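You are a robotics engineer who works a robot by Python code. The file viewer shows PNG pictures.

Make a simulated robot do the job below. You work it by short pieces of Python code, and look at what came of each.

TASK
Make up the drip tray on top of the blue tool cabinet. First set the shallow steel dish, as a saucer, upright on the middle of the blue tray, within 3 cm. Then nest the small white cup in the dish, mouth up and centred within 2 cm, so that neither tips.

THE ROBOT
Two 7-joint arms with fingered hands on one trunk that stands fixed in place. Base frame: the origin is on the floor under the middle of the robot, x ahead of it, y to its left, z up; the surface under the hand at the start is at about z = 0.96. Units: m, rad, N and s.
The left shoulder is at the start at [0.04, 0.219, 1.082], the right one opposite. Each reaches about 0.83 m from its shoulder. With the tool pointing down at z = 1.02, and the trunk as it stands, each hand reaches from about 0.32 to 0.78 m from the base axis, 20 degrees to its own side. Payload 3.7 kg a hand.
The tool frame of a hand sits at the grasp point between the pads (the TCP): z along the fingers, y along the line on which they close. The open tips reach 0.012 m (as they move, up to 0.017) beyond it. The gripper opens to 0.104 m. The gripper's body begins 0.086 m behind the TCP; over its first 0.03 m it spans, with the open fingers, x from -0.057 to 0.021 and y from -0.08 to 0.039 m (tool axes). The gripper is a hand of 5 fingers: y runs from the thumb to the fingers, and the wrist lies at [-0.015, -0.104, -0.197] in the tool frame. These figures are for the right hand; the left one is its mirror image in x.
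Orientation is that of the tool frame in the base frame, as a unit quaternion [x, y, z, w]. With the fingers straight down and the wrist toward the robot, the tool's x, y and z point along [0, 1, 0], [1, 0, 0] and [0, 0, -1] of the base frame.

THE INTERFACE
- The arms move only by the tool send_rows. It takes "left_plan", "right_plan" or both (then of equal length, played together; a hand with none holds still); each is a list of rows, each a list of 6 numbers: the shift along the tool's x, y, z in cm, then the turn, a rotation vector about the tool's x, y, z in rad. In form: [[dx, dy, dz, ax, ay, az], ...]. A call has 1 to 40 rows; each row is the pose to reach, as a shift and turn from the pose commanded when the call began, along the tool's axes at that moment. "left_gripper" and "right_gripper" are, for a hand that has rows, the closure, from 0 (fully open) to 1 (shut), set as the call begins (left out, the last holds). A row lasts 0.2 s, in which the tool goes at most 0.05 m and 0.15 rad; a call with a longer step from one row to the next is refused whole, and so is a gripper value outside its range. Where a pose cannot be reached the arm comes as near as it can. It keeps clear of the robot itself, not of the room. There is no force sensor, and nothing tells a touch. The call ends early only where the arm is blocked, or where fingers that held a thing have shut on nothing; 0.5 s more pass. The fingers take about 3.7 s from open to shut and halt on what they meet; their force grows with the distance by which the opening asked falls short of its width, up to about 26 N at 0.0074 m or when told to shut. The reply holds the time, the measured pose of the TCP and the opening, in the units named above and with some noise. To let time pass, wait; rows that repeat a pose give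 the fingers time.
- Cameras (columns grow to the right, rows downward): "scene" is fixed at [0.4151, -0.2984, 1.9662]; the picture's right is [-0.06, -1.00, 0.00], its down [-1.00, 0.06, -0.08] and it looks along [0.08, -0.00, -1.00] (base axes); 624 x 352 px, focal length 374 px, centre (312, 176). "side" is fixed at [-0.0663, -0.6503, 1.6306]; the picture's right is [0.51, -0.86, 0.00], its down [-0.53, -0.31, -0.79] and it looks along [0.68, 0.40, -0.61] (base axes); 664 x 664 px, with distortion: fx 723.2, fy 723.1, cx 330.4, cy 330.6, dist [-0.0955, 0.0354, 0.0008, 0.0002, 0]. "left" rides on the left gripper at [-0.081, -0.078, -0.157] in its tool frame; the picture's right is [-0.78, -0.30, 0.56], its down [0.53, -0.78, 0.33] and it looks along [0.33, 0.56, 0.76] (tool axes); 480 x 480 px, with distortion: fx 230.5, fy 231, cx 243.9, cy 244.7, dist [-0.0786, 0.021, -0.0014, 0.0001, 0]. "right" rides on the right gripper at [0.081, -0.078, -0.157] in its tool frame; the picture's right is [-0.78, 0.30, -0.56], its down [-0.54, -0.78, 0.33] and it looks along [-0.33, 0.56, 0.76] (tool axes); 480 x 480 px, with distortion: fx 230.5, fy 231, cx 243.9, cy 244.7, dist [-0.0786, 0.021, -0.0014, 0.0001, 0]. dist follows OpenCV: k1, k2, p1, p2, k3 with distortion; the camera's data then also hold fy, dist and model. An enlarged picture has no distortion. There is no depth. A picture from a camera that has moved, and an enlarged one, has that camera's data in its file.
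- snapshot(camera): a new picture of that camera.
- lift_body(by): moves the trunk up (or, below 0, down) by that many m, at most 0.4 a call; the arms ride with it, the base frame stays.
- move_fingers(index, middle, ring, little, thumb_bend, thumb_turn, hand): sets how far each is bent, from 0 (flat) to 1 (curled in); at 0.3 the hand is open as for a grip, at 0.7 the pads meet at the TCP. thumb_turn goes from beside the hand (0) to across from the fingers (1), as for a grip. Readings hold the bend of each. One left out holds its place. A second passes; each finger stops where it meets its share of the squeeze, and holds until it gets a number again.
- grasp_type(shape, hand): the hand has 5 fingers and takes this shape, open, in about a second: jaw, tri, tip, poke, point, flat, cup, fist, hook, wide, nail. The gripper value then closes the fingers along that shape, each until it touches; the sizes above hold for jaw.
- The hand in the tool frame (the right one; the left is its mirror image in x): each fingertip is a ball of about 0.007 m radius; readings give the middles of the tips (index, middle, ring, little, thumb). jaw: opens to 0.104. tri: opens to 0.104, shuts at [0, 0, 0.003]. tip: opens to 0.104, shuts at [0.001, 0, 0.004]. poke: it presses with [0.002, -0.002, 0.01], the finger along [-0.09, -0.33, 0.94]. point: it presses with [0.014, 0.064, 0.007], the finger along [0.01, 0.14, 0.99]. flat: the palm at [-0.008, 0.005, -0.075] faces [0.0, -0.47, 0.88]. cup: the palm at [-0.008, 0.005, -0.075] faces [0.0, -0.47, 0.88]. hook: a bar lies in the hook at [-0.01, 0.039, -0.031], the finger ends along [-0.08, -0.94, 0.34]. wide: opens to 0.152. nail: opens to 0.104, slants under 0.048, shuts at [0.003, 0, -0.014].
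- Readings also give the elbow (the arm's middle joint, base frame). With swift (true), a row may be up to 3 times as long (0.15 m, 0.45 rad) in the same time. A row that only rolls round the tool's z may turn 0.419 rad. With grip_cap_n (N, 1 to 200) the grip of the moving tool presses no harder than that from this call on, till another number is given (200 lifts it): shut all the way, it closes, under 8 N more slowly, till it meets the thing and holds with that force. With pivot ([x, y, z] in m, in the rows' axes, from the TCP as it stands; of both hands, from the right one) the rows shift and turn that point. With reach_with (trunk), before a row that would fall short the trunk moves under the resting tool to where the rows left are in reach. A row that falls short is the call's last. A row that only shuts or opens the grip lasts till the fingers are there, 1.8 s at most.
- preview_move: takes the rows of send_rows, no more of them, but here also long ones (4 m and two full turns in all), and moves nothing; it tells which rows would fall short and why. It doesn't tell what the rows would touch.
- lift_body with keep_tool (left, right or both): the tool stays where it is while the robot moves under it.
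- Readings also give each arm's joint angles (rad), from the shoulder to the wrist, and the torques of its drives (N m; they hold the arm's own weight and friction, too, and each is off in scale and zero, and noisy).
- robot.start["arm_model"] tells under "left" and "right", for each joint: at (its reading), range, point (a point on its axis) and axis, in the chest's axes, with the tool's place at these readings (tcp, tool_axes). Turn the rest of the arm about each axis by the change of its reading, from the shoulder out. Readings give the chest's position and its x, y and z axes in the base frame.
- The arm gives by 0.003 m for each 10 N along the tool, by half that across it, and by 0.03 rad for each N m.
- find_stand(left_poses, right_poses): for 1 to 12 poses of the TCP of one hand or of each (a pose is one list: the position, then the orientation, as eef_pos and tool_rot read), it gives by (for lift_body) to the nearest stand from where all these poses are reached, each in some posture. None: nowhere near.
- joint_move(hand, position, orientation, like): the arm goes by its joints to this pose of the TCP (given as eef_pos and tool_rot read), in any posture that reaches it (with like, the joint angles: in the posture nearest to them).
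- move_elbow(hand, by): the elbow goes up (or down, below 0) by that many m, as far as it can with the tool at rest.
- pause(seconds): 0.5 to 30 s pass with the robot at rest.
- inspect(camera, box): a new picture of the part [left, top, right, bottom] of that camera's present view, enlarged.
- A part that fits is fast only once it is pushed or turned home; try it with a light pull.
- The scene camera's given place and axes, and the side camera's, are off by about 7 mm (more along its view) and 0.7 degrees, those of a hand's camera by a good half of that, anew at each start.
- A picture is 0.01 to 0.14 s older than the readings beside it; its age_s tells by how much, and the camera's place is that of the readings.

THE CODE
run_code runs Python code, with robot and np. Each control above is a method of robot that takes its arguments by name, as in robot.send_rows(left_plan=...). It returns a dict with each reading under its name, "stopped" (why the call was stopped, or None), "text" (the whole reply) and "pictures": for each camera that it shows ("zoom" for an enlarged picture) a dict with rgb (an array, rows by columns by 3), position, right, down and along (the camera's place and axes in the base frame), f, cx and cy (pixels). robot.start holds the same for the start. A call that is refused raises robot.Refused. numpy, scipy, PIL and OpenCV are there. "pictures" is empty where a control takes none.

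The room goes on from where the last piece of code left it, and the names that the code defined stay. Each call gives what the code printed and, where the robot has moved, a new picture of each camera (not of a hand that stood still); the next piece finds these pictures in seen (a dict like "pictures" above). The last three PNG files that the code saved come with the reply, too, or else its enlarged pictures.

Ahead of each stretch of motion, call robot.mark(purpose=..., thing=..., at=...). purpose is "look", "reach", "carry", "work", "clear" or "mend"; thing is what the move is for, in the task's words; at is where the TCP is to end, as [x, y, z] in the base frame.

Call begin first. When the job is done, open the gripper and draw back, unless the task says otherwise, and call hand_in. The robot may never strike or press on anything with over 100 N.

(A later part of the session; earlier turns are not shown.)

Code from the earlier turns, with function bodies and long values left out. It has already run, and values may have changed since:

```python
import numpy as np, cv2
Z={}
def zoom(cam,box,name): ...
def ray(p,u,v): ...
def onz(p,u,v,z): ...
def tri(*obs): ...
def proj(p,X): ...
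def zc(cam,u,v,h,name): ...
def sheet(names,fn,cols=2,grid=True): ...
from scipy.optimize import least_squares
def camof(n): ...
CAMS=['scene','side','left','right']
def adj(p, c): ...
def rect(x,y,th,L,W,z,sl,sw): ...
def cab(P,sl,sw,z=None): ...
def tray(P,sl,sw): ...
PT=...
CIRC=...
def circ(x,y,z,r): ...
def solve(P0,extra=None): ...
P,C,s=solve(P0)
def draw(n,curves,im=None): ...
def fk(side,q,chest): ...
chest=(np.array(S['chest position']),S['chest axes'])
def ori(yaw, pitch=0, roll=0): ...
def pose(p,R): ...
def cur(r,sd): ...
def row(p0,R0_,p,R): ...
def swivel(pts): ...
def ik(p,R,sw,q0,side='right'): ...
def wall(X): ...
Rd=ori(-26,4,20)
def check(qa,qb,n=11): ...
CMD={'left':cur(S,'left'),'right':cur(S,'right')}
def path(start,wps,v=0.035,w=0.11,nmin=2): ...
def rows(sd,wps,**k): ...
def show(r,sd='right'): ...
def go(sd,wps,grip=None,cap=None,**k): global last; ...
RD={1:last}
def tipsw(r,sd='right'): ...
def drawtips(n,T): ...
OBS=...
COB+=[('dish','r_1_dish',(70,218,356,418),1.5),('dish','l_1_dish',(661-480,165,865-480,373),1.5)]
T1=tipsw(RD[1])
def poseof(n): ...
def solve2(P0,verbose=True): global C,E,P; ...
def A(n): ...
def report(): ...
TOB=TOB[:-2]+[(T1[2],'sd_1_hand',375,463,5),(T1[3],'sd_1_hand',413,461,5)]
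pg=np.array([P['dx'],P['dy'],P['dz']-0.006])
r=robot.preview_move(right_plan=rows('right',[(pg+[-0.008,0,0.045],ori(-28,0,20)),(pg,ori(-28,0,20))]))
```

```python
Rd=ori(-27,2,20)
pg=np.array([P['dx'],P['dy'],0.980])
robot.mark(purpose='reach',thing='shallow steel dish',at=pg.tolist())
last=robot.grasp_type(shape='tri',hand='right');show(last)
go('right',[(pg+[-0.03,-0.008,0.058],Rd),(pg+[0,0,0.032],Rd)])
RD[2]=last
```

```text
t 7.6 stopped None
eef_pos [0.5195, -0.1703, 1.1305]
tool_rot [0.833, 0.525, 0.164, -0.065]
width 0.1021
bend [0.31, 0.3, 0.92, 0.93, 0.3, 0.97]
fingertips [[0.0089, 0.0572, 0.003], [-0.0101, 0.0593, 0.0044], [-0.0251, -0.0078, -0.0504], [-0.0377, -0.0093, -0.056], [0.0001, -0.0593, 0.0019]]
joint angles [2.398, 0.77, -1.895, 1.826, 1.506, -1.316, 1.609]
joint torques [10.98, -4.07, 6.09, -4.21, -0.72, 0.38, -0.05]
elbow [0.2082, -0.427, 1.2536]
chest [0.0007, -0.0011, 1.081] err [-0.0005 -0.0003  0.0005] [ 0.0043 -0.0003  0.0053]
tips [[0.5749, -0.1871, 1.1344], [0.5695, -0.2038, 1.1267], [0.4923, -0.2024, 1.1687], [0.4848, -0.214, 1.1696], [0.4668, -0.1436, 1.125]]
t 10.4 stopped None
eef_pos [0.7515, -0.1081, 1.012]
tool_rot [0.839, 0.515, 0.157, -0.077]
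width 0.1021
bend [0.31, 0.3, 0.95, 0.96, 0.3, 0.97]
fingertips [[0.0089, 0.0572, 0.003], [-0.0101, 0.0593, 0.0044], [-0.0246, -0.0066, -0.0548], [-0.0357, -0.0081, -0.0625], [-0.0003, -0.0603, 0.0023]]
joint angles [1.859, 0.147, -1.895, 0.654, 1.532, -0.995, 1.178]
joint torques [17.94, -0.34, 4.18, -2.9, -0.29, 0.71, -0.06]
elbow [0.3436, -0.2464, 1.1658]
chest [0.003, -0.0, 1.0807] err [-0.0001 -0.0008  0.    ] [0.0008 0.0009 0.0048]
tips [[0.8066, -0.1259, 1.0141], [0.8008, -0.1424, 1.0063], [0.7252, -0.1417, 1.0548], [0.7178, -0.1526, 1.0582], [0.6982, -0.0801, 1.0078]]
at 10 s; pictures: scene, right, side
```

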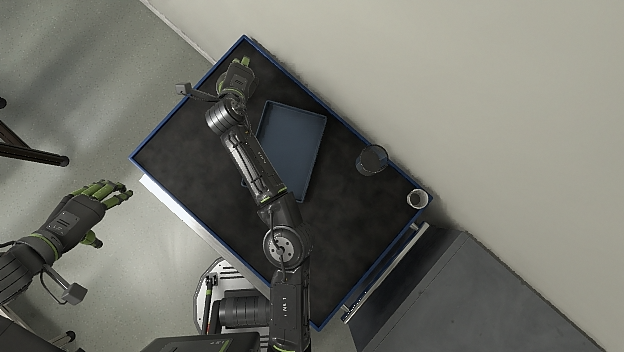

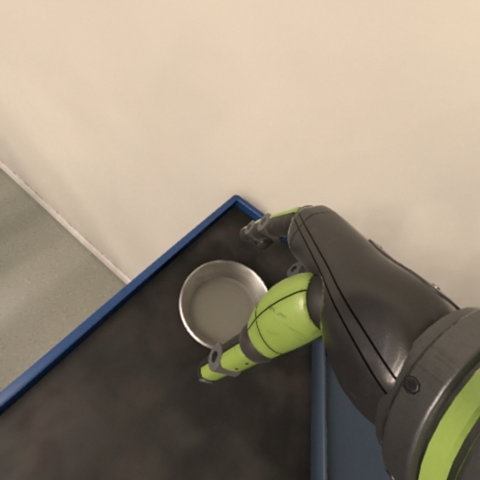

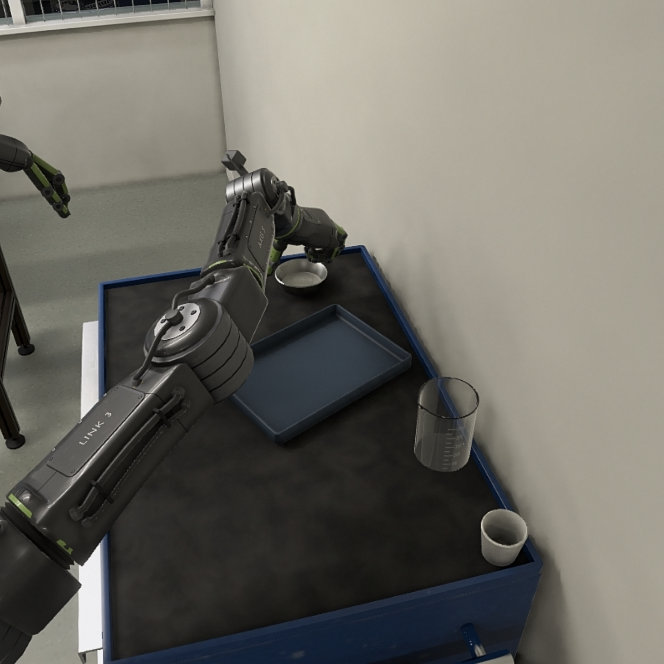

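```python
T=tipsw(last)
def ov(n,curves,T=None):
    im=draw(n,curves)
    if T is not None:
        a=A(n)
        for X in T:
            q=proj(a,X)[0];rr=0.007*a['f']/((X-a['position'])@a['along'])
            cv2.circle(im,(int(q[0]),int(q[1])),int(rr),(0,255,255),1)
    Z['o'+n]={'rgb':im};return 'o'+n
dc=[circ(*CIRC['dish'](P))]
zc('side',305,255,55,'sd_2_hand');zc('right',232,290,100,'r_2_dish');zc('left',245,135,45,'l_2_dish')
sheet([ov('sd_2_hand',dc,T)],'s1.png',1);sheet([ov('r_2_dish',dc,T),ov('l_2_dish',dc,T)],'s2.png')
```

```text
at 10 s; pictures: s1.png, s2.png
```

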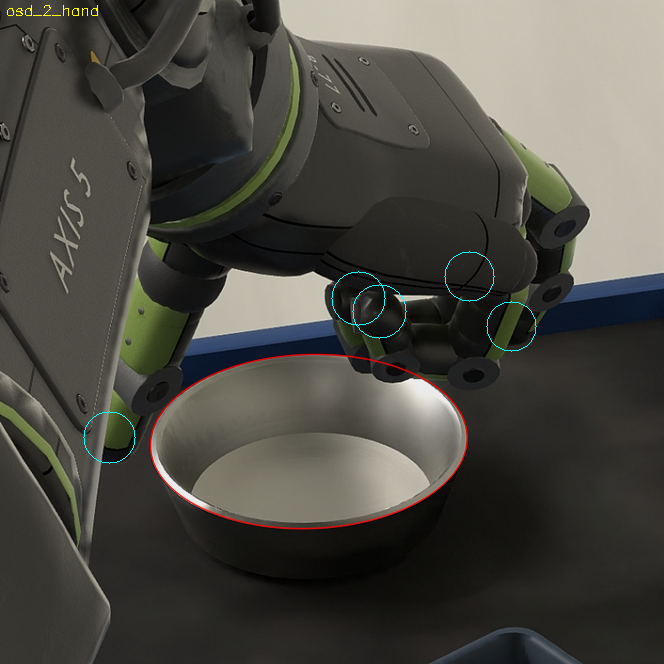

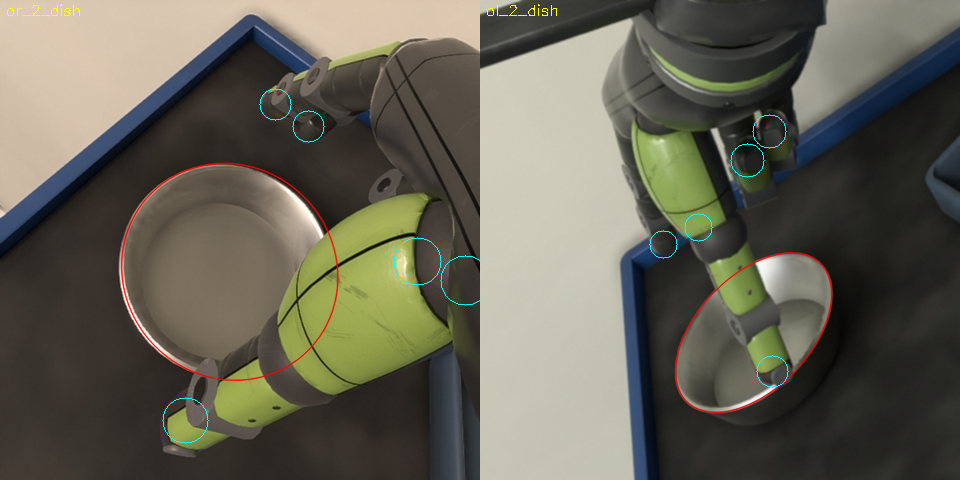

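```python
pg=np.array([P['dx']-0.0003,P['dy']+0.0015,0.980])
robot.mark(purpose='reach',thing='shallow steel dish',at=pg.tolist())
r=go('right',[(pg,Rd)],v=0.013)
def grip(g,n=1,cap=None):
    global last
    a=dict(right_plan=[[0.]*6]*n,right_gripper=g)
    if cap is not None:a['grip_cap_n']=cap
    last=robot.send_rows(**a);show(last);return last
if r['stopped'] is None:
    r=grip(1.0,1,8);print(r['text'])
RD[3]=last;T=tipsw(last)
zc('side',305,265,55,'sd_3_hand');zc('right',232,300,100,'r_3_dish');zc('left',250,145,40,'l_3_dish')
sheet([ov('sd_3_hand',dc,T)],'s1.png',1);sheet([ov('r_3_dish',dc,T),ov('l_3_dish',dc,T)],'s2.png')
```

```text
t 11.7 stopped None
eef_pos [0.7515, -0.1045, 0.9799]
tool_rot [0.839, 0.515, 0.157, -0.077]
width 0.1021
bend [0.31, 0.3, 0.95, 0.96, 0.3, 0.97]
fingertips [[0.0089, 0.0572, 0.003], [-0.0101, 0.0593, 0.0044], [-0.0246, -0.0066, -0.0548], [-0.0357, -0.0081, -0.0625], [-0.0003, -0.0603, 0.0023]]
joint angles [1.819, 0.166, -1.909, 0.714, 1.482, -0.953, 1.244]
joint torques [17.83, -0.44, 4.5, -2.95, -0.32, 0.65, -0.04]
elbow [0.3435, -0.2541, 1.1517]
chest [0.0032, 0.0002, 1.0807] err [ 0.0002  0.0013 -0.0001] [0.0008 0.0009 0.0048]
tips [[0.8066, -0.1223, 0.982], [0.8008, -0.1388, 0.9742], [0.7252, -0.1381, 1.0227], [0.7178, -0.149, 1.0261], [0.6982, -0.0765, 0.9757]]
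t 13.7 stopped None
eef_pos [0.7514, -0.1041, 0.9801]
tool_rot [0.839, 0.515, 0.157, -0.077]
width 0.0798
bend [0.39, 0.41, 0.99, 1.0, 0.4, 0.99]
fingertips [[0.0088, 0.0461, 0.0036], [-0.0092, 0.0451, 0.0042], [-0.0239, -0.0072, -0.0605], [-0.0364, -0.0084, -0.0669], [0.0005, -0.0463, 0.0034]]
joint angles [1.819, 0.166, -1.909, 0.714, 1.482, -0.953, 1.244]
joint torques [18.26, 0.41, 4.14, -3.12, -0.48, 0.61, -0.03]
elbow [0.3435, -0.2541, 1.1517]
chest [0.0032, 0.0002, 1.0807] err [0.0001 0.0017 0.0001] [0.0008 0.0009 0.0048]
tips [[0.7967, -0.1168, 0.9812], [0.7884, -0.1312, 0.9745], [0.7238, -0.1385, 1.0285], [0.7163, -0.1503, 1.0302], [0.7111, -0.0815, 0.9756]]
t: 13.7
left_eef_pos: [0.4218, 0.1121, 1.1849]
left_tool_rot: [0.866, 0.5, -0.001, 0.003]
left_width: 0.1036
left_shape: jaw
left_bend: [0.3, 0.3, 0.3, 0.3, 0.3, 0.97]
left_fingertips: [[-0.0062, 0.0578, 0.003], [0.0109, 0.059, 0.0034], [0.0276, 0.0601, -0.0001], [0.0431, 0.0574, -0.0197], [0.0002, -0.0588, 0.0021]]
left_joint angles: [2.086, 0.689, -1.189, 1.747, 1.731, -1.641, 0.651]
left_joint torques: [17.4, -1.19, 4.93, -1.54, -0.67, 0.82, 0.07]
left_elbow: [0.2589, 0.4083, 1.2154]
right_eef_pos: [0.7514, -0.1041, 0.9801]
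right_tool_rot: [0.839, 0.515, 0.157, -0.077]
right_width: 0.0798
right_shape: tri
right_bend: [0.39, 0.41, 0.99, 1.0, 0.4, 0.99]
right_fingertips: [[0.0088, 0.0461, 0.0036], [-0.0092, 0.0451, 0.0042], [-0.0239, -0.0072, -0.0605], [-0.0364, -0.0084, -0.0669], [0.0005, -0.0463, 0.0034]]
right_joint angles: [1.819, 0.166, -1.909, 0.714, 1.482, -0.953, 1.244]
right_joint torques: [18.26, 0.41, 4.14, -3.12, -0.48, 0.61, -0.03]
right_elbow: [0.3435, -0.2541, 1.1517]
right joints allow a turn about the tool's z of: [0.349, -1.047]
trunk travel left (down, up): [-0.319, 0.152]
chest position: [0.0032, 0.0002, 1.0807]
chest axes: [[1.0, 0.0, -0.0026], [0.0, 1.0, -0.0006], [0.0026, 0.0006, 1.0]]
at 14 s; pictures: scene, right, side, s1.png, s2.png
```

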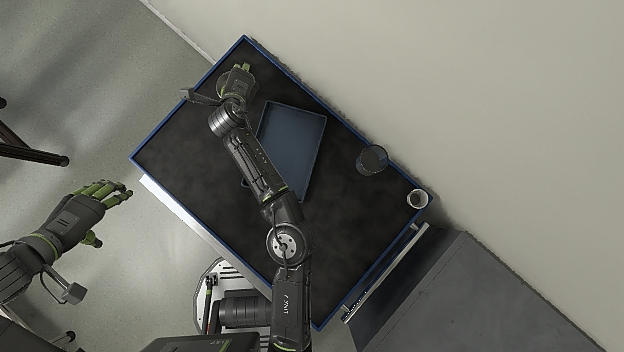

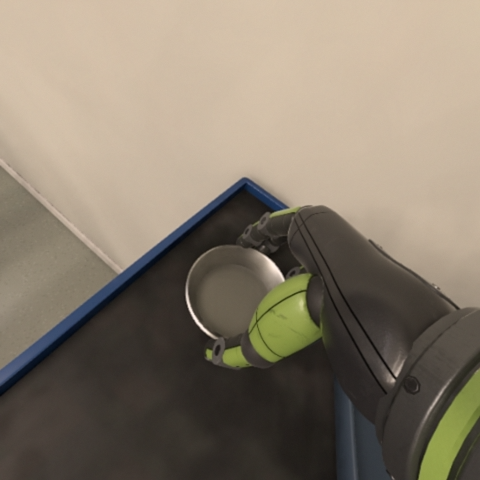

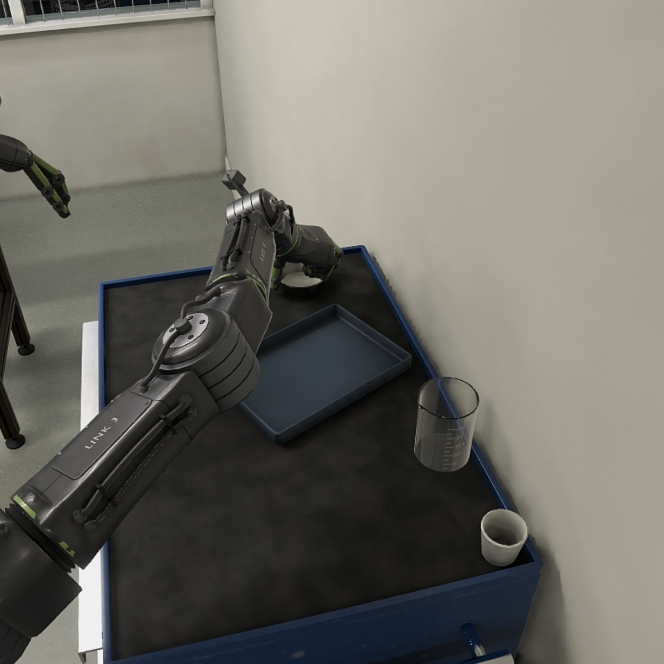

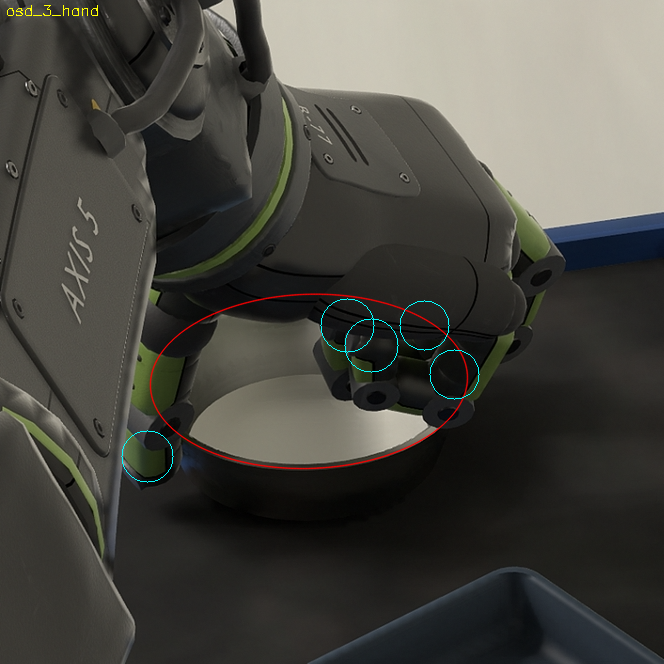

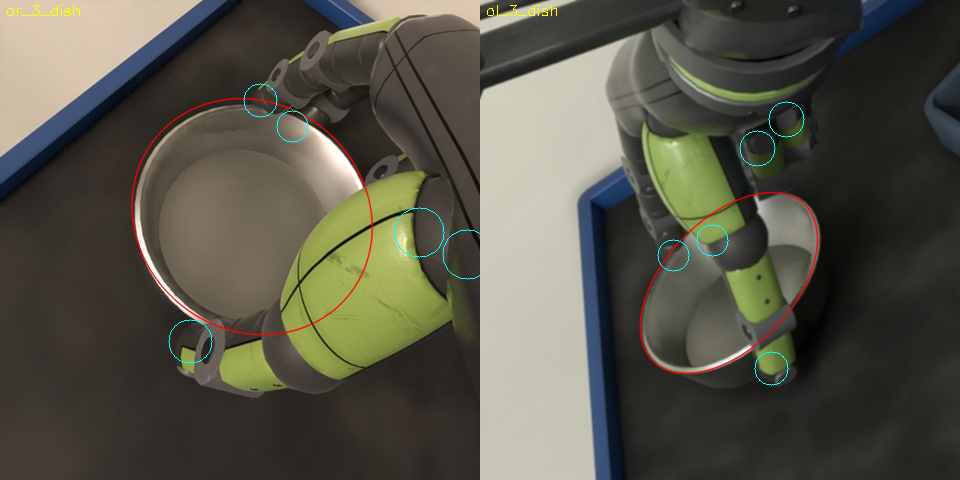

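```python
pt=np.array([P['trx'],P['try_'],0.983])
robot.mark(purpose='carry',thing='shallow steel dish',at=pt.tolist())
r=go('right',[(pg+[-0.002,-0.001,0.02],Rd),(pg+[-0.014,-0.008,0.045],Rd)],v=0.015)
RD[4]=last;T=tipsw(last)
dd=cur(last,'right')[0]-cur(RD[3],'right')[0]
dc4=[dc[0]+dd]
zc('side',300,250,55,'sd_4_hand');zc('right',232,300,100,'r_4_dish');zc('left',245,130,40,'l_4_dish')
sheet([ov('sd_4_hand',dc4,T)],'s1.png',1);sheet([ov('r_4_dish',dc4,T),ov('l_4_dish',dc4,T)],'s2.png')
```

```text
t 15.1 stopped None
eef_pos [0.7377, -0.1119, 1.025]
tool_rot [0.839, 0.515, 0.157, -0.077]
width 0.0798
bend [0.39, 0.41, 1.0, 1.0, 0.4, 0.99]
fingertips [[0.0088, 0.0461, 0.0036], [-0.0092, 0.0451, 0.0042], [-0.0246, -0.0047, -0.0648], [-0.0368, -0.0059, -0.0711], [0.0005, -0.0463, 0.0034]]
joint angles [1.915, 0.213, -1.915, 0.794, 1.522, -1.012, 1.246]
joint torques [17.83, -0.28, 4.83, -3.56, -0.4, 0.59, -0.08]
elbow [0.3381, -0.2654, 1.1818]
chest [0.0029, -0.0, 1.0806] err [0.0004 0.0019 0.    ] [0.0008 0.0009 0.0048]
tips [[0.783, -0.1246, 1.0261], [0.7747, -0.139, 1.0194], [0.7113, -0.1493, 1.0772], [0.7039, -0.1608, 1.0789], [0.6974, -0.0893, 1.0205]]
at 15 s; pictures: scene, right, side, s1.png, s2.png
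```

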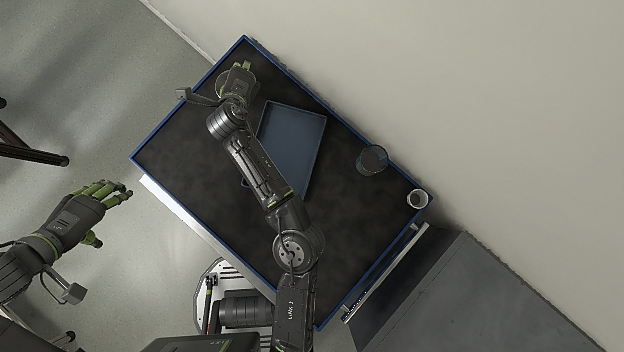

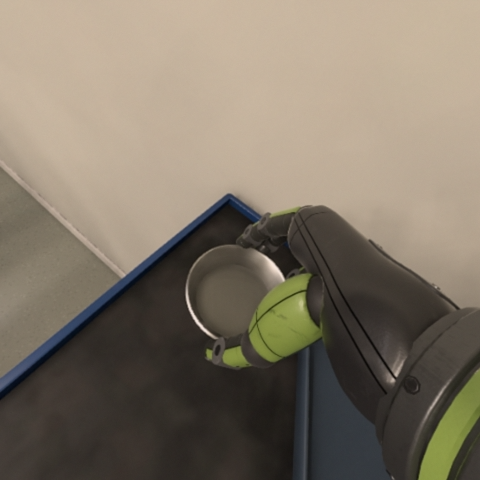

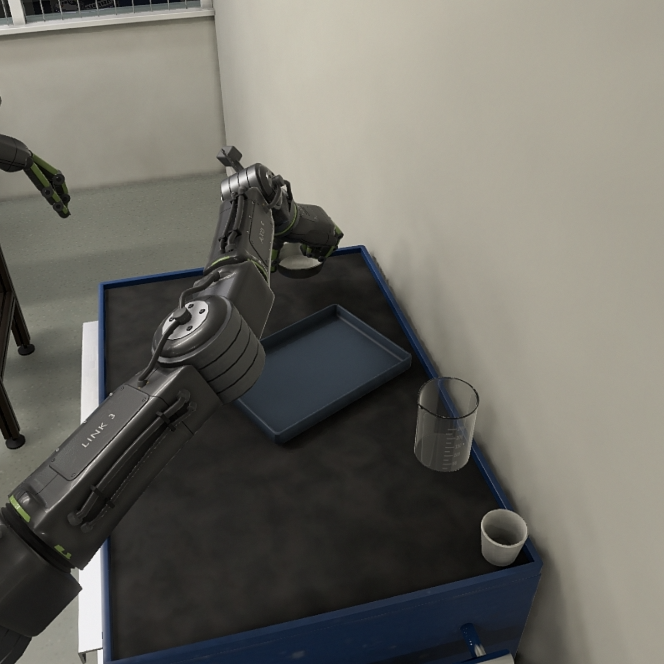

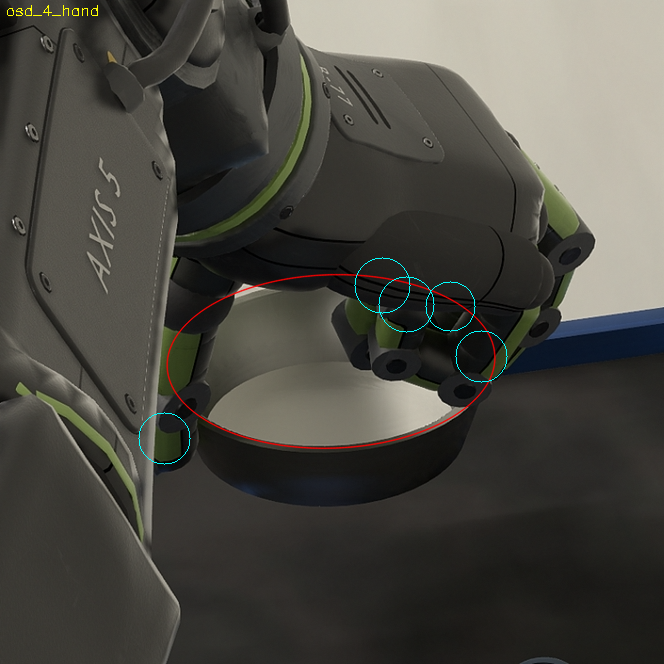

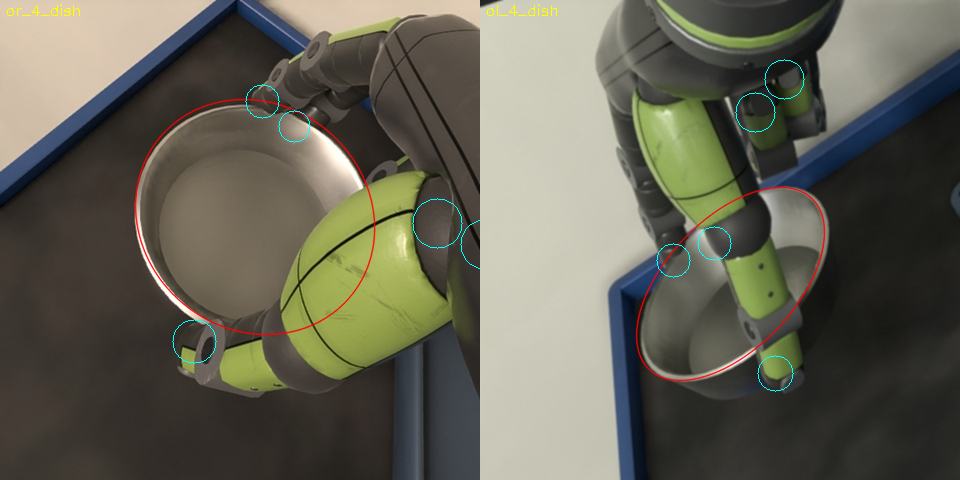

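```python
Rt=ori(-45,3,20)
pt=np.array([P['trx']+0.001,P['try_']+0.0025,0.9835])
wps=[(pg+[-0.07,-0.05,0.053],ori(-33,2,20)),(pt+[0.012,0.008,0.028],Rt),(pt+[0,0,0.008],Rt)]
rw=rows('right',wps,v=0.027)+[row(*CMD['right'],pt+[0,0,h],Rt) for h in (0.004,0.0015,0)]
pv=robot.preview_move(right_plan=rw);print(pv['text'])
if pv['text'].startswith('every'):
    robot.mark(purpose='carry',thing='shallow steel dish',at=pt.tolist())
    last=robot.send_rows(right_plan=rw);CMD['right']=(pt,Rt);show(last)
RD[5]=last;T=tipsw(last)
dc5=[circ(P['trx'],P['try_'],P['dz']+0.0035,P['dr'])]
zc('side',305,360,55,'sd_5_hand');zc('right',232,300,100,'r_5_dish');zc('left',362,110,45,'l_5_dish')
sheet([ov('sd_5_hand',dc5,T)],'s1.png',1);sheet([ov('r_5_dish',dc5,T),ov('l_5_dish',dc5,T)],'s2.png')
```

```text
every row is in reach
right fingertips at the last pose, as now bent (base frame): [[0.611, -0.26, 0.985], [0.598, -0.271, 0.979], [0.533, -0.261, 1.036], [0.523, -0.27, 1.037], [0.539, -0.201, 0.978]]
t 18.1 stopped None
eef_pos [0.5708, -0.2347, 0.984]
tool_rot [0.908, 0.381, 0.168, -0.044]
width 0.0798
bend [0.39, 0.41, 1.0, 1.0, 0.4, 0.99]
fingertips [[0.0088, 0.0461, 0.0036], [-0.0092, 0.0451, 0.0042], [-0.0246, -0.0047, -0.0648], [-0.0368, -0.0059, -0.0711], [0.0005, -0.0463, 0.0034]]
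joint angles [2.187, 0.777, -2.124, 1.852, 1.176, -1.239, 2.025]
joint torques [11.96, -2.89, 6.25, -2.61, -0.81, 0.13, -0.01]
elbow [0.2423, -0.4293, 1.2101]
chest [0.0014, -0.001, 1.0815] err [-0.0004 -0.0006  0.0005] [ 0.0042 -0.0031  0.0007]
tips [[0.6101, -0.2605, 0.9858], [0.5978, -0.2719, 0.9791], [0.5338, -0.2615, 1.0363], [0.5233, -0.2702, 1.0381], [0.5393, -0.201, 0.9787]]
at 18 s; pictures: scene, right, side, s1.png, s2.png
```

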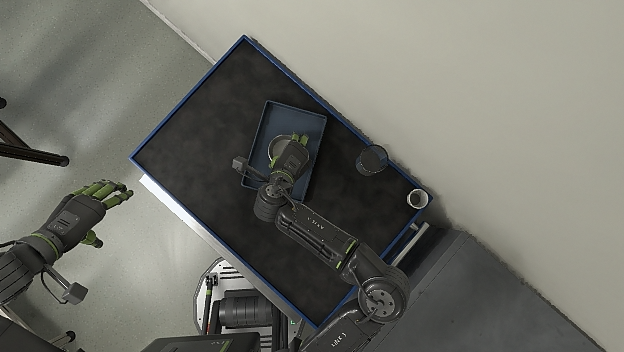

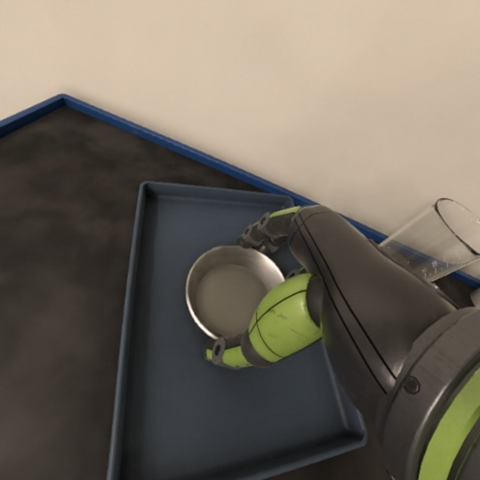

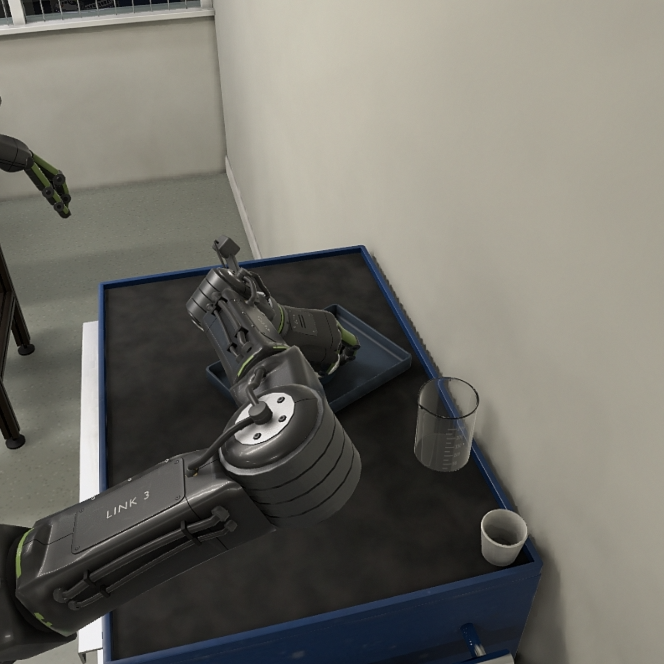

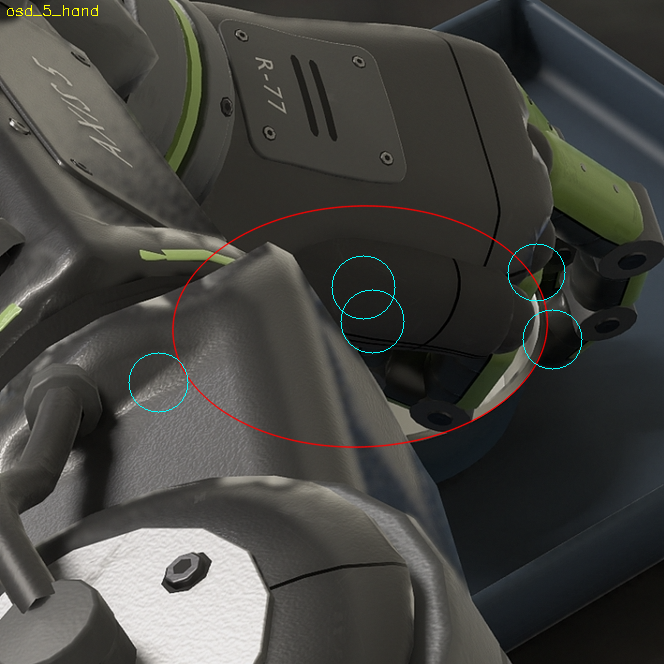

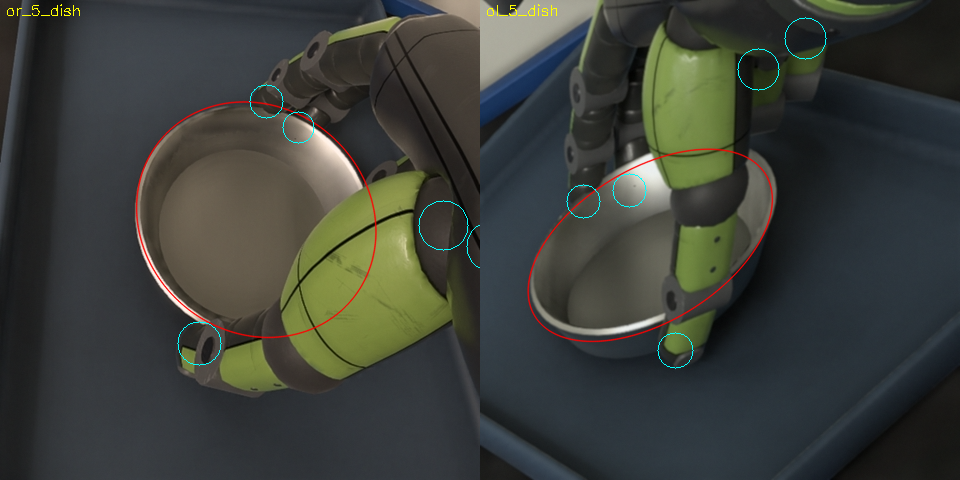

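```python
th=P['cabth'];ua=np.array([np.cos(th),np.sin(th),0]);nw=np.array([-np.sin(th),np.cos(th),0]);D=PT['D'](P)
pc=np.array([P['cx'],P['cy'],0.998])
Rc=ori(-115,2,20)
up=(pt+[-0.003,-0.003,0.045],Rt)
wps=[up,([0.47,-0.34,1.085],ori(-70,2,20)),([0.405,-0.49,1.075],ori(-105,2,20)),(pc+nw*0.008+[0,0,0.04],Rc),(pc,Rc)]
pv=robot.preview_move(right_plan=rows('right',wps));print(pv['text'])
HP2={'index':([0.009,0.043,0.004],0.008),'middle':([-0.01,0.045,0.004],0.008),'thumb':([0,-0.046,0.003],0.011),'pip':([0.016,0.056,-0.035],0.01),'mcp':([0.012,0.035,-0.075],0.015),'thb':([0.008,-0.04,-0.07],0.02),'cam':([0.088,-0.088,-0.17],0.028),'wr':([-0.015,-0.104,-0.197],0.06),'ring':([-0.045,0.02,-0.035],0.015)}
def clear(p,R):
    X=np.array([p+R@np.array(a) for a,r_ in HP2.values()]);rr=np.array([r_ for a,r_ in HP2.values()]);ks=list(HP2)
    w=wall(X)-rr
    dh=np.maximum(np.hypot(X[:,0]-P['bx'],X[:,1]-P['by'])-0.04,0);dv=np.maximum(X[:,2]-P['bz'],0);b=np.hypot(dh,dv)-rr
    return 'wall %.3f %s beaker %.3f %s'%(w.min(),ks[w.argmin()],b.min(),ks[b.argmin()])
q=np.array(last['right_joint angles'])
print(swivel(fk('right',q,chest)[2]))
for p,R in path(CMD['right'],wps):
    q,e=ik(p,R,82,q);print(p.round(3),clear(p,R),q.round(2),round(e,3))
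```

```text
every row is in reach
right fingertips at the last pose, as now bent (base frame): [[0.411, -0.618, 0.999], [0.397, -0.61, 0.993], [0.384, -0.546, 1.05], [0.372, -0.54, 1.052], [0.443, -0.531, 0.994]]
67.79555372969013
[ 0.571 -0.235  1.   ] wall 0.115 pip beaker 0.117 ring [ 1.96  0.84 -1.78  1.83  1.08 -1.43  1.91] 0.0
[ 0.57  -0.236  1.019] wall 0.115 pip beaker 0.115 ring [ 2.    0.84 -1.78  1.82  1.12 -1.45  1.88] 0.0
[ 0.567 -0.239  1.034] wall 0.115 pip beaker 0.112 ring [ 2.04  0.84 -1.78  1.81  1.16 -1.46  1.86] 0.0
[ 0.555 -0.249  1.049] wall 0.116 pip beaker 0.103 ring [ 2.1   0.86 -1.79  1.83  1.19 -1.5   1.88] 0.0
[ 0.533 -0.27   1.064] wall 0.117 pip beaker 0.090 ring [ 2.18  0.91 -1.82  1.88  1.23 -1.58  1.93] 0.0
[ 0.505 -0.298  1.077] wall 0.118 pip beaker 0.070 middle [ 2.28  0.96 -1.88  1.94  1.28 -1.67  2.01] 0.0
[ 0.48  -0.326  1.084] wall 0.117 pip beaker 0.050 middle [ 2.38  1.01 -1.95  1.98  1.31 -1.74  2.08] 0.0
[ 0.463 -0.351  1.085] wall 0.113 pip beaker 0.041 middle [ 2.45  1.05 -2.02  2.    1.33 -1.79  2.13] 0.0
[ 0.449 -0.373  1.084] wall 0.110 pip beaker 0.036 index [ 2.52  1.08 -2.09  2.01  1.33 -1.84  2.18] 0.0
[ 0.435 -0.396  1.083] wall 0.106 pip beaker 0.040 index [ 2.59  1.1  -2.17  2.02  1.34 -1.88  2.23] 0.0
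[ 0.423 -0.42   1.082] wall 0.102 pip beaker 0.052 index [ 2.66  1.12 -2.26  2.01  1.34 -1.91  2.27] 0.0
[ 0.412 -0.446  1.08 ] wall 0.095 pip beaker 0.069 index [ 2.72  1.14 -2.34  1.99  1.33 -1.94  2.31] 0.0
[ 0.406 -0.473  1.077] wall 0.084 pip beaker 0.064 thumb [ 2.77  1.16 -2.43  1.95  1.31 -1.95  2.32] 0.0
[ 0.406 -0.502  1.073] wall 0.068 pip beaker 0.056 thumb [ 2.79  1.17 -2.49  1.88  1.28 -1.95  2.32] 0.0
[ 0.41  -0.536  1.061] wall 0.045 pip beaker 0.054 thumb [ 2.76  1.19 -2.52  1.79  1.23 -1.93  2.31] 0.0
[ 0.415 -0.56   1.046] wall 0.027 index beaker 0.059 thumb [ 2.7   1.21 -2.51  1.73  1.18 -1.9   2.31] 0.0
[ 0.418 -0.568  1.032] wall 0.019 index beaker 0.061 thumb [ 2.66  1.23 -2.5   1.71  1.16 -1.88  2.31] 0.0
[ 0.42  -0.571  1.015] wall 0.016 index beaker 0.061 thumb [ 2.6   1.25 -2.48  1.72  1.13 -1.86  2.33] 0.0
[ 0.422 -0.572  0.998] wall 0.014 index beaker 0.060 thumb [ 2.54  1.27 -2.46  1.73  1.1  -1.84  2.35] 0.0
at 18 s; pictures: scene, side
```

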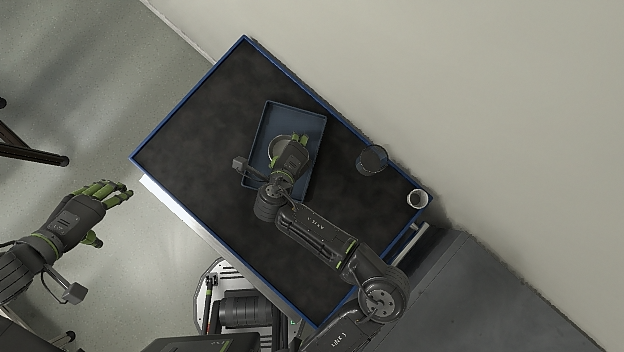

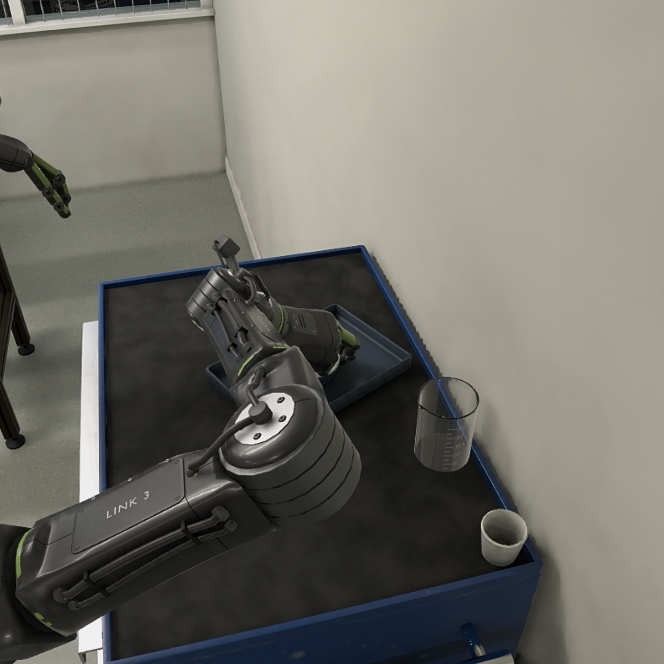

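```python
robot.mark(purpose='clear',thing='shallow steel dish',at=up[0].tolist())
r=grip(0.04)
r=go('right',[up],v=0.02)
RD[6]=last
zc('right',222,275,100,'r_6_dish');zc('left',362,110,45,'l_6_dish')
sheet([ov('r_6_dish',dc5),ov('l_6_dish',dc5)],'s2.png')
Rc=ori(-114,0,20);pc=np.array([P['cx'],P['cy'],0.999])
pre=(pc+nw*0.006+[0,0,0.032],Rc)
wps=[([0.47,-0.33,1.07],ori(-68,9,21)),([0.405,-0.48,1.06],ori(-102,8,21)),pre]
pv=robot.preview_move(right_plan=rows('right',wps+[(pc,Rc)]));print(pv['text'])
q=np.array(last['right_joint angles'])
for p,R in path(CMD['right'],wps)+[(pc,Rc)]:
    q,e=ik(p,R,82,q);print(p.round(3),clear(p,R),q.round(2),round(e,3))
```

```text
t 20.1 stopped None
eef_pos [0.5708, -0.234, 0.9841]
tool_rot [0.908, 0.381, 0.169, -0.043]
width 0.0949
bend [0.33, 0.32, 0.95, 0.96, 0.34, 0.98]
fingertips [[0.0097, 0.0567, 0.0032], [-0.0092, 0.0567, 0.0028], [-0.0249, -0.0067, -0.0563], [-0.0358, -0.0075, -0.062], [0.0001, -0.0587, 0.0018]]
joint angles [2.185, 0.775, -2.124, 1.852, 1.176, -1.239, 2.026]
joint torques [12.47, -3.07, 6.45, -3.02, -0.75, 0.06, -0.06]
elbow [0.2423, -0.4293, 1.2101]
chest [0.0014, -0.001, 1.0815] err [-0.0004  0.0001  0.0006] [ 0.0017 -0.002   0.0003]
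tips [[0.6181, -0.2668, 0.9873], [0.6056, -0.2797, 0.9812], [0.5344, -0.2578, 1.0282], [0.5251, -0.2658, 1.0298], [0.5299, -0.1921, 0.9795]]
t 21.1 stopped None
eef_pos [0.5673, -0.2366, 1.0282]
tool_rot [0.908, 0.381, 0.168, -0.044]
width 0.0949
bend [0.33, 0.32, 0.95, 0.96, 0.34, 0.97]
fingertips [[0.0097, 0.0567, 0.0032], [-0.0092, 0.0567, 0.0028], [-0.0249, -0.0067, -0.0563], [-0.0358, -0.0075, -0.062], [0.0001, -0.0587, 0.0018]]
joint angles [2.265, 0.773, -2.094, 1.815, 1.274, -1.283, 1.937]
joint torques [11.71, -4.24, 6.59, -3.33, -0.75, 0.14, -0.02]
elbow [0.2291, -0.4279, 1.2265]
chest [0.0012, -0.001, 1.0816] err [-0.0009  0.0005 -0.0003] [ 0.0042 -0.0031  0.0007]
tips [[0.6146, -0.2694, 1.0312], [0.6021, -0.2823, 1.0252], [0.531, -0.2604, 1.0723], [0.5218, -0.2684, 1.074], [0.5264, -0.1947, 1.0237]]
every row is in reach
right fingertips at the last pose, as now bent (base frame): [[0.408, -0.627, 0.999], [0.392, -0.621, 0.993], [0.386, -0.548, 1.043], [0.375, -0.542, 1.045], [0.447, -0.519, 0.997]]
[ 0.556 -0.246  1.035] wall 0.118 pip beaker 0.106 ring [ 2.06  0.86 -1.78  1.86  1.14 -1.5   1.91] 0.0
[ 0.541 -0.257  1.043] wall 0.122 pip beaker 0.097 ring [ 2.09  0.89 -1.79  1.92  1.14 -1.56  1.95] 0.0
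[ 0.523 -0.272  1.052] wall 0.125 pip beaker 0.089 ring [ 2.14  0.93 -1.81  1.98  1.14 -1.63  2.01] 0.0
[ 0.502 -0.291  1.062] wall 0.128 pip beaker 0.075 middle [ 2.2   0.97 -1.84  2.04  1.15 -1.71  2.07] 0.0
[ 0.482 -0.313  1.068] wall 0.128 pip beaker 0.057 middle [ 2.27  1.   -1.87  2.08  1.16 -1.78  2.12] 0.0
[ 0.466 -0.337  1.07 ] wall 0.126 pip beaker 0.045 middle [ 2.32  1.04 -1.93  2.12  1.17 -1.84  2.17] 0.0
[ 0.451 -0.36   1.069] wall 0.122 pip beaker 0.037 index [ 2.38  1.08 -1.98  2.14  1.17 -1.89  2.22] 0.0
[ 0.437 -0.382  1.068] wall 0.119 pip beaker 0.037 index [ 2.43  1.11 -2.05  2.15  1.18 -1.94  2.27] 0.0
[ 0.424 -0.406  1.067] wall 0.114 pip beaker 0.045 index [ 2.49  1.13 -2.12  2.14  1.18 -1.98  2.31] 0.0
[ 0.414 -0.431  1.065] wall 0.107 pip beaker 0.059 index [ 2.56  1.16 -2.21  2.12  1.18 -2.01  2.34] 0.0
[ 0.407 -0.459  1.062] wall 0.095 index beaker 0.069 thumb [ 2.64  1.18 -2.32  2.07  1.18 -2.01  2.35] 0.001
[ 0.405 -0.486  1.059] wall 0.079 index beaker 0.059 thumb [ 2.69  1.19 -2.4   2.    1.17 -1.99  2.35] 0.0
[ 0.407 -0.513  1.052] wall 0.061 index beaker 0.054 thumb [ 2.72  1.21 -2.48  1.92  1.17 -1.95  2.34] 0.0
[ 0.41  -0.536  1.044] wall 0.045 pip beaker 0.054 thumb [ 2.74  1.22 -2.53  1.84  1.18 -1.91  2.33] 0.0
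[ 0.414 -0.553  1.037] wall 0.031 pip beaker 0.057 thumb [ 2.73  1.23 -2.55  1.78  1.18 -1.87  2.32] 0.0
[ 0.418 -0.567  1.031] wall 0.019 pip beaker 0.061 thumb [ 2.71  1.23 -2.56  1.71  1.19 -1.84  2.3 ] 0.0
[ 0.422 -0.572  0.999] wall 0.013 pip beaker 0.060 thumb [ 2.61  1.27 -2.52  1.73  1.13 -1.8   2.33] 0.0
at 21 s; pictures: scene, right, side, s2.png
```

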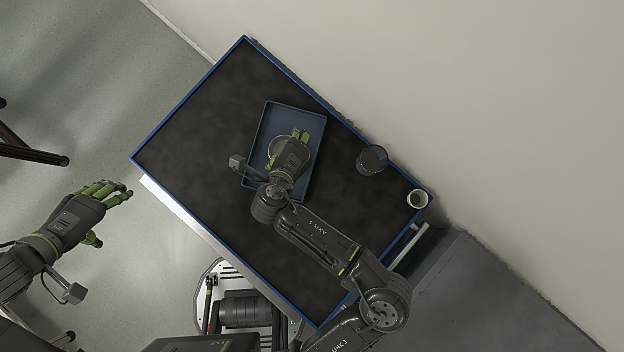

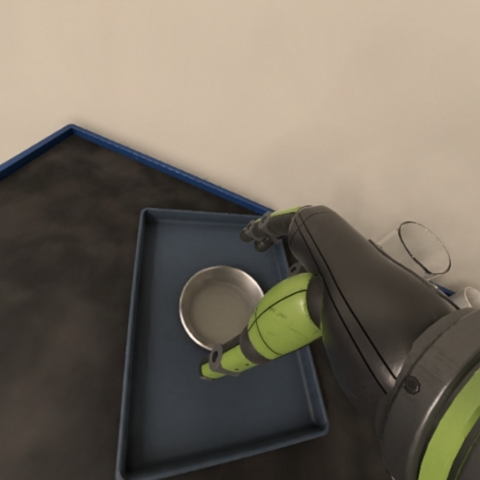

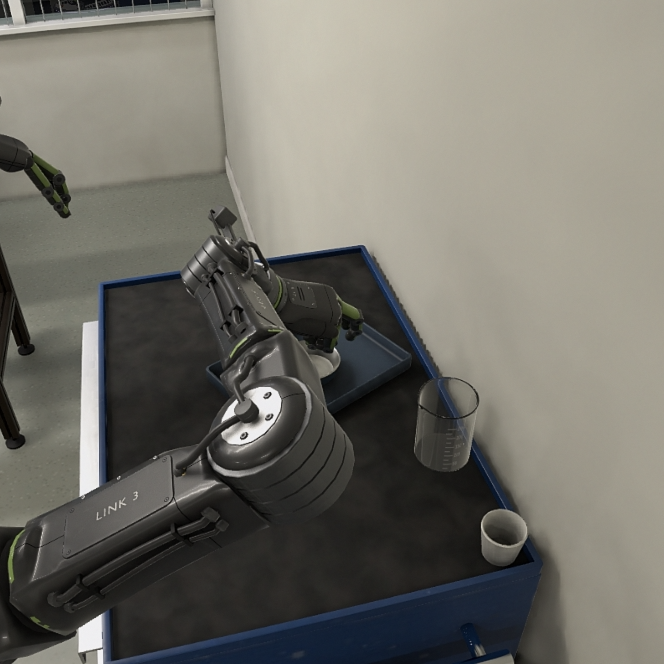

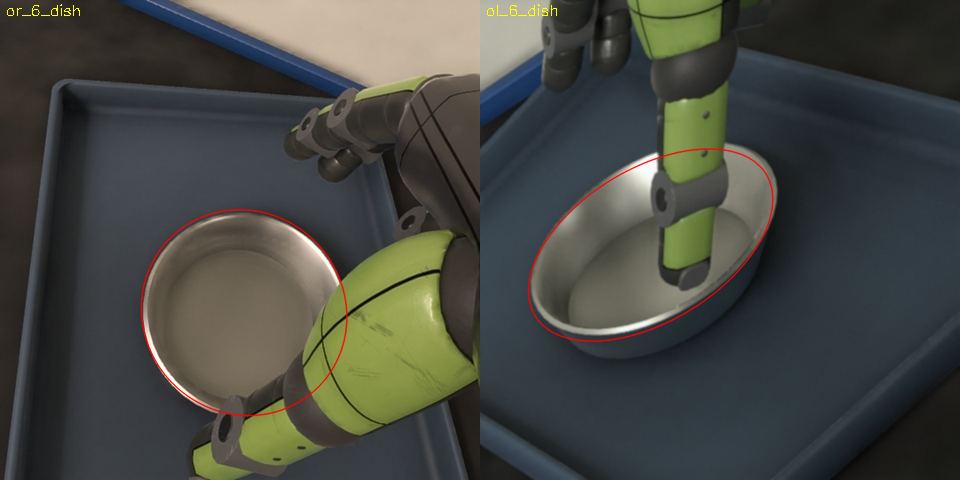

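```python
zc('side',225,228,55,'sd_6_cam');zc('scene',245,168,30,'sc_6_cam')
p,R=cur(last,'right')
for n in ('sd_6_cam','sc_6_cam'):
    im=np.ascontiguousarray(Z[n]['rgb'].copy());a=A(n)
    for k,(x,rr) in HP2.items():
        X=p+R@np.array(x);qq=proj(a,X)[0];cv2.circle(im,(int(qq[0]),int(qq[1])),int(rr*a['f']/((X-a['position'])@a['along'])),(255,0,0),1)
    Z['o'+n]={'rgb':im}
sheet(['osd_6_cam','osc_6_cam'],'s1.png')
wps=[([0.465,-0.335,1.075],ori(-60,1,20)),([0.405,-0.48,1.062],ori(-94,0,20)),pre]
pv=robot.preview_move(right_plan=rows('right',wps)+[row(*CMD['right'],pc,Rc)]);print(pv['text'])
q=np.array(last['right_joint angles'])
for p,R in path(CMD['right'],wps)+[(pc,Rc)]:
    q,e=ik(p,R,82,q);print(p.round(3),clear(p,R),q.round(2),round(e,3))
print({k:(wall(pc+Rc@np.array(x))-rr).round(3) for k,(x,rr) in HP2.items()})
```

```text
every row is in reach
right fingertips at the last pose, as now bent (base frame): [[0.408, -0.627, 0.999], [0.392, -0.621, 0.993], [0.386, -0.548, 1.043], [0.375, -0.542, 1.045], [0.447, -0.519, 0.997]]
[ 0.556 -0.246  1.035] wall 0.118 pip beaker 0.105 ring [ 2.07  0.87 -1.79  1.85  1.17 -1.47  1.88] 0.0
[ 0.542 -0.257  1.043] wall 0.120 pip beaker 0.095 ring [ 2.12  0.91 -1.82  1.89  1.2  -1.5   1.89] 0.0
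[ 0.523 -0.271  1.053] wall 0.122 pip beaker 0.085 ring [ 2.2   0.95 -1.86  1.94  1.24 -1.52  1.91] 0.0
[ 0.503 -0.29   1.063] wall 0.123 pip beaker 0.079 middle [ 2.3   1.   -1.92  1.98  1.28 -1.56  1.92] 0.0
[ 0.483 -0.311  1.072] wall 0.123 pip beaker 0.060 middle [ 2.41  1.05 -2.    2.02  1.32 -1.59  1.95] 0.0
[ 0.466 -0.334  1.075] wall 0.119 pip beaker 0.045 middle [ 2.53  1.09 -2.11  2.05  1.35 -1.61  1.97] 0.0
[ 0.452 -0.357  1.075] wall 0.114 pip beaker 0.037 index [ 2.64  1.13 -2.22  2.07  1.36 -1.63  2.  ] 0.0
[ 0.438 -0.379  1.073] wall 0.108 pip beaker 0.031 index [ 2.75  1.15 -2.34  2.08  1.36 -1.66  2.03] 0.0
[ 0.426 -0.402  1.072] wall 0.103 pip beaker 0.035 index [ 2.85  1.17 -2.44  2.08  1.36 -1.69  2.08] 0.0
[ 0.416 -0.426  1.069] wall 0.096 pip beaker 0.047 index [ 2.93  1.18 -2.54  2.08  1.35 -1.73  2.12] 0.0
[ 0.408 -0.451  1.066] wall 0.087 pip beaker 0.064 index [ 2.94  1.21 -2.57  2.05  1.32 -1.79  2.15] 0.007
[ 0.405 -0.477  1.062] wall 0.075 pip beaker 0.069 thumb [ 2.92  1.24 -2.57  2.    1.28 -1.84  2.18] 0.012
[ 0.406 -0.502  1.057] wall 0.061 pip beaker 0.061 thumb [ 2.88  1.25 -2.57  1.94  1.24 -1.87  2.21] 0.014
[ 0.408 -0.524  1.05 ] wall 0.048 pip beaker 0.057 thumb [ 2.84  1.26 -2.57  1.88  1.21 -1.87  2.24] 0.012
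[ 0.411 -0.542  1.042] wall 0.037 pip beaker 0.057 thumb [ 2.79  1.25 -2.57  1.82  1.2  -1.87  2.26] 0.008
[ 0.415 -0.556  1.036] wall 0.027 pip beaker 0.058 thumb [ 2.75  1.24 -2.57  1.76  1.19 -1.85  2.28] 0.004
[ 0.418 -0.567  1.031] wall 0.019 pip beaker 0.061 thumb [ 2.71  1.23 -2.56  1.71  1.19 -1.84  2.3 ] 0.0
[ 0.422 -0.572  0.999] wall 0.013 pip beaker 0.060 thumb [ 2.61  1.27 -2.52  1.73  1.13 -1.8   2.33] 0.0
{'index': array([0.013]), 'middle': array([0.029]), 'thumb': array([0.05]), 'pip': array([0.013]), 'mcp': array([0.031]), 'thb': array([0.055]), 'cam': array([0.026]), 'wr': array([0.099]), 'ring': array([0.074])}
at 21 s; pictures: scene, side, s1.png
```

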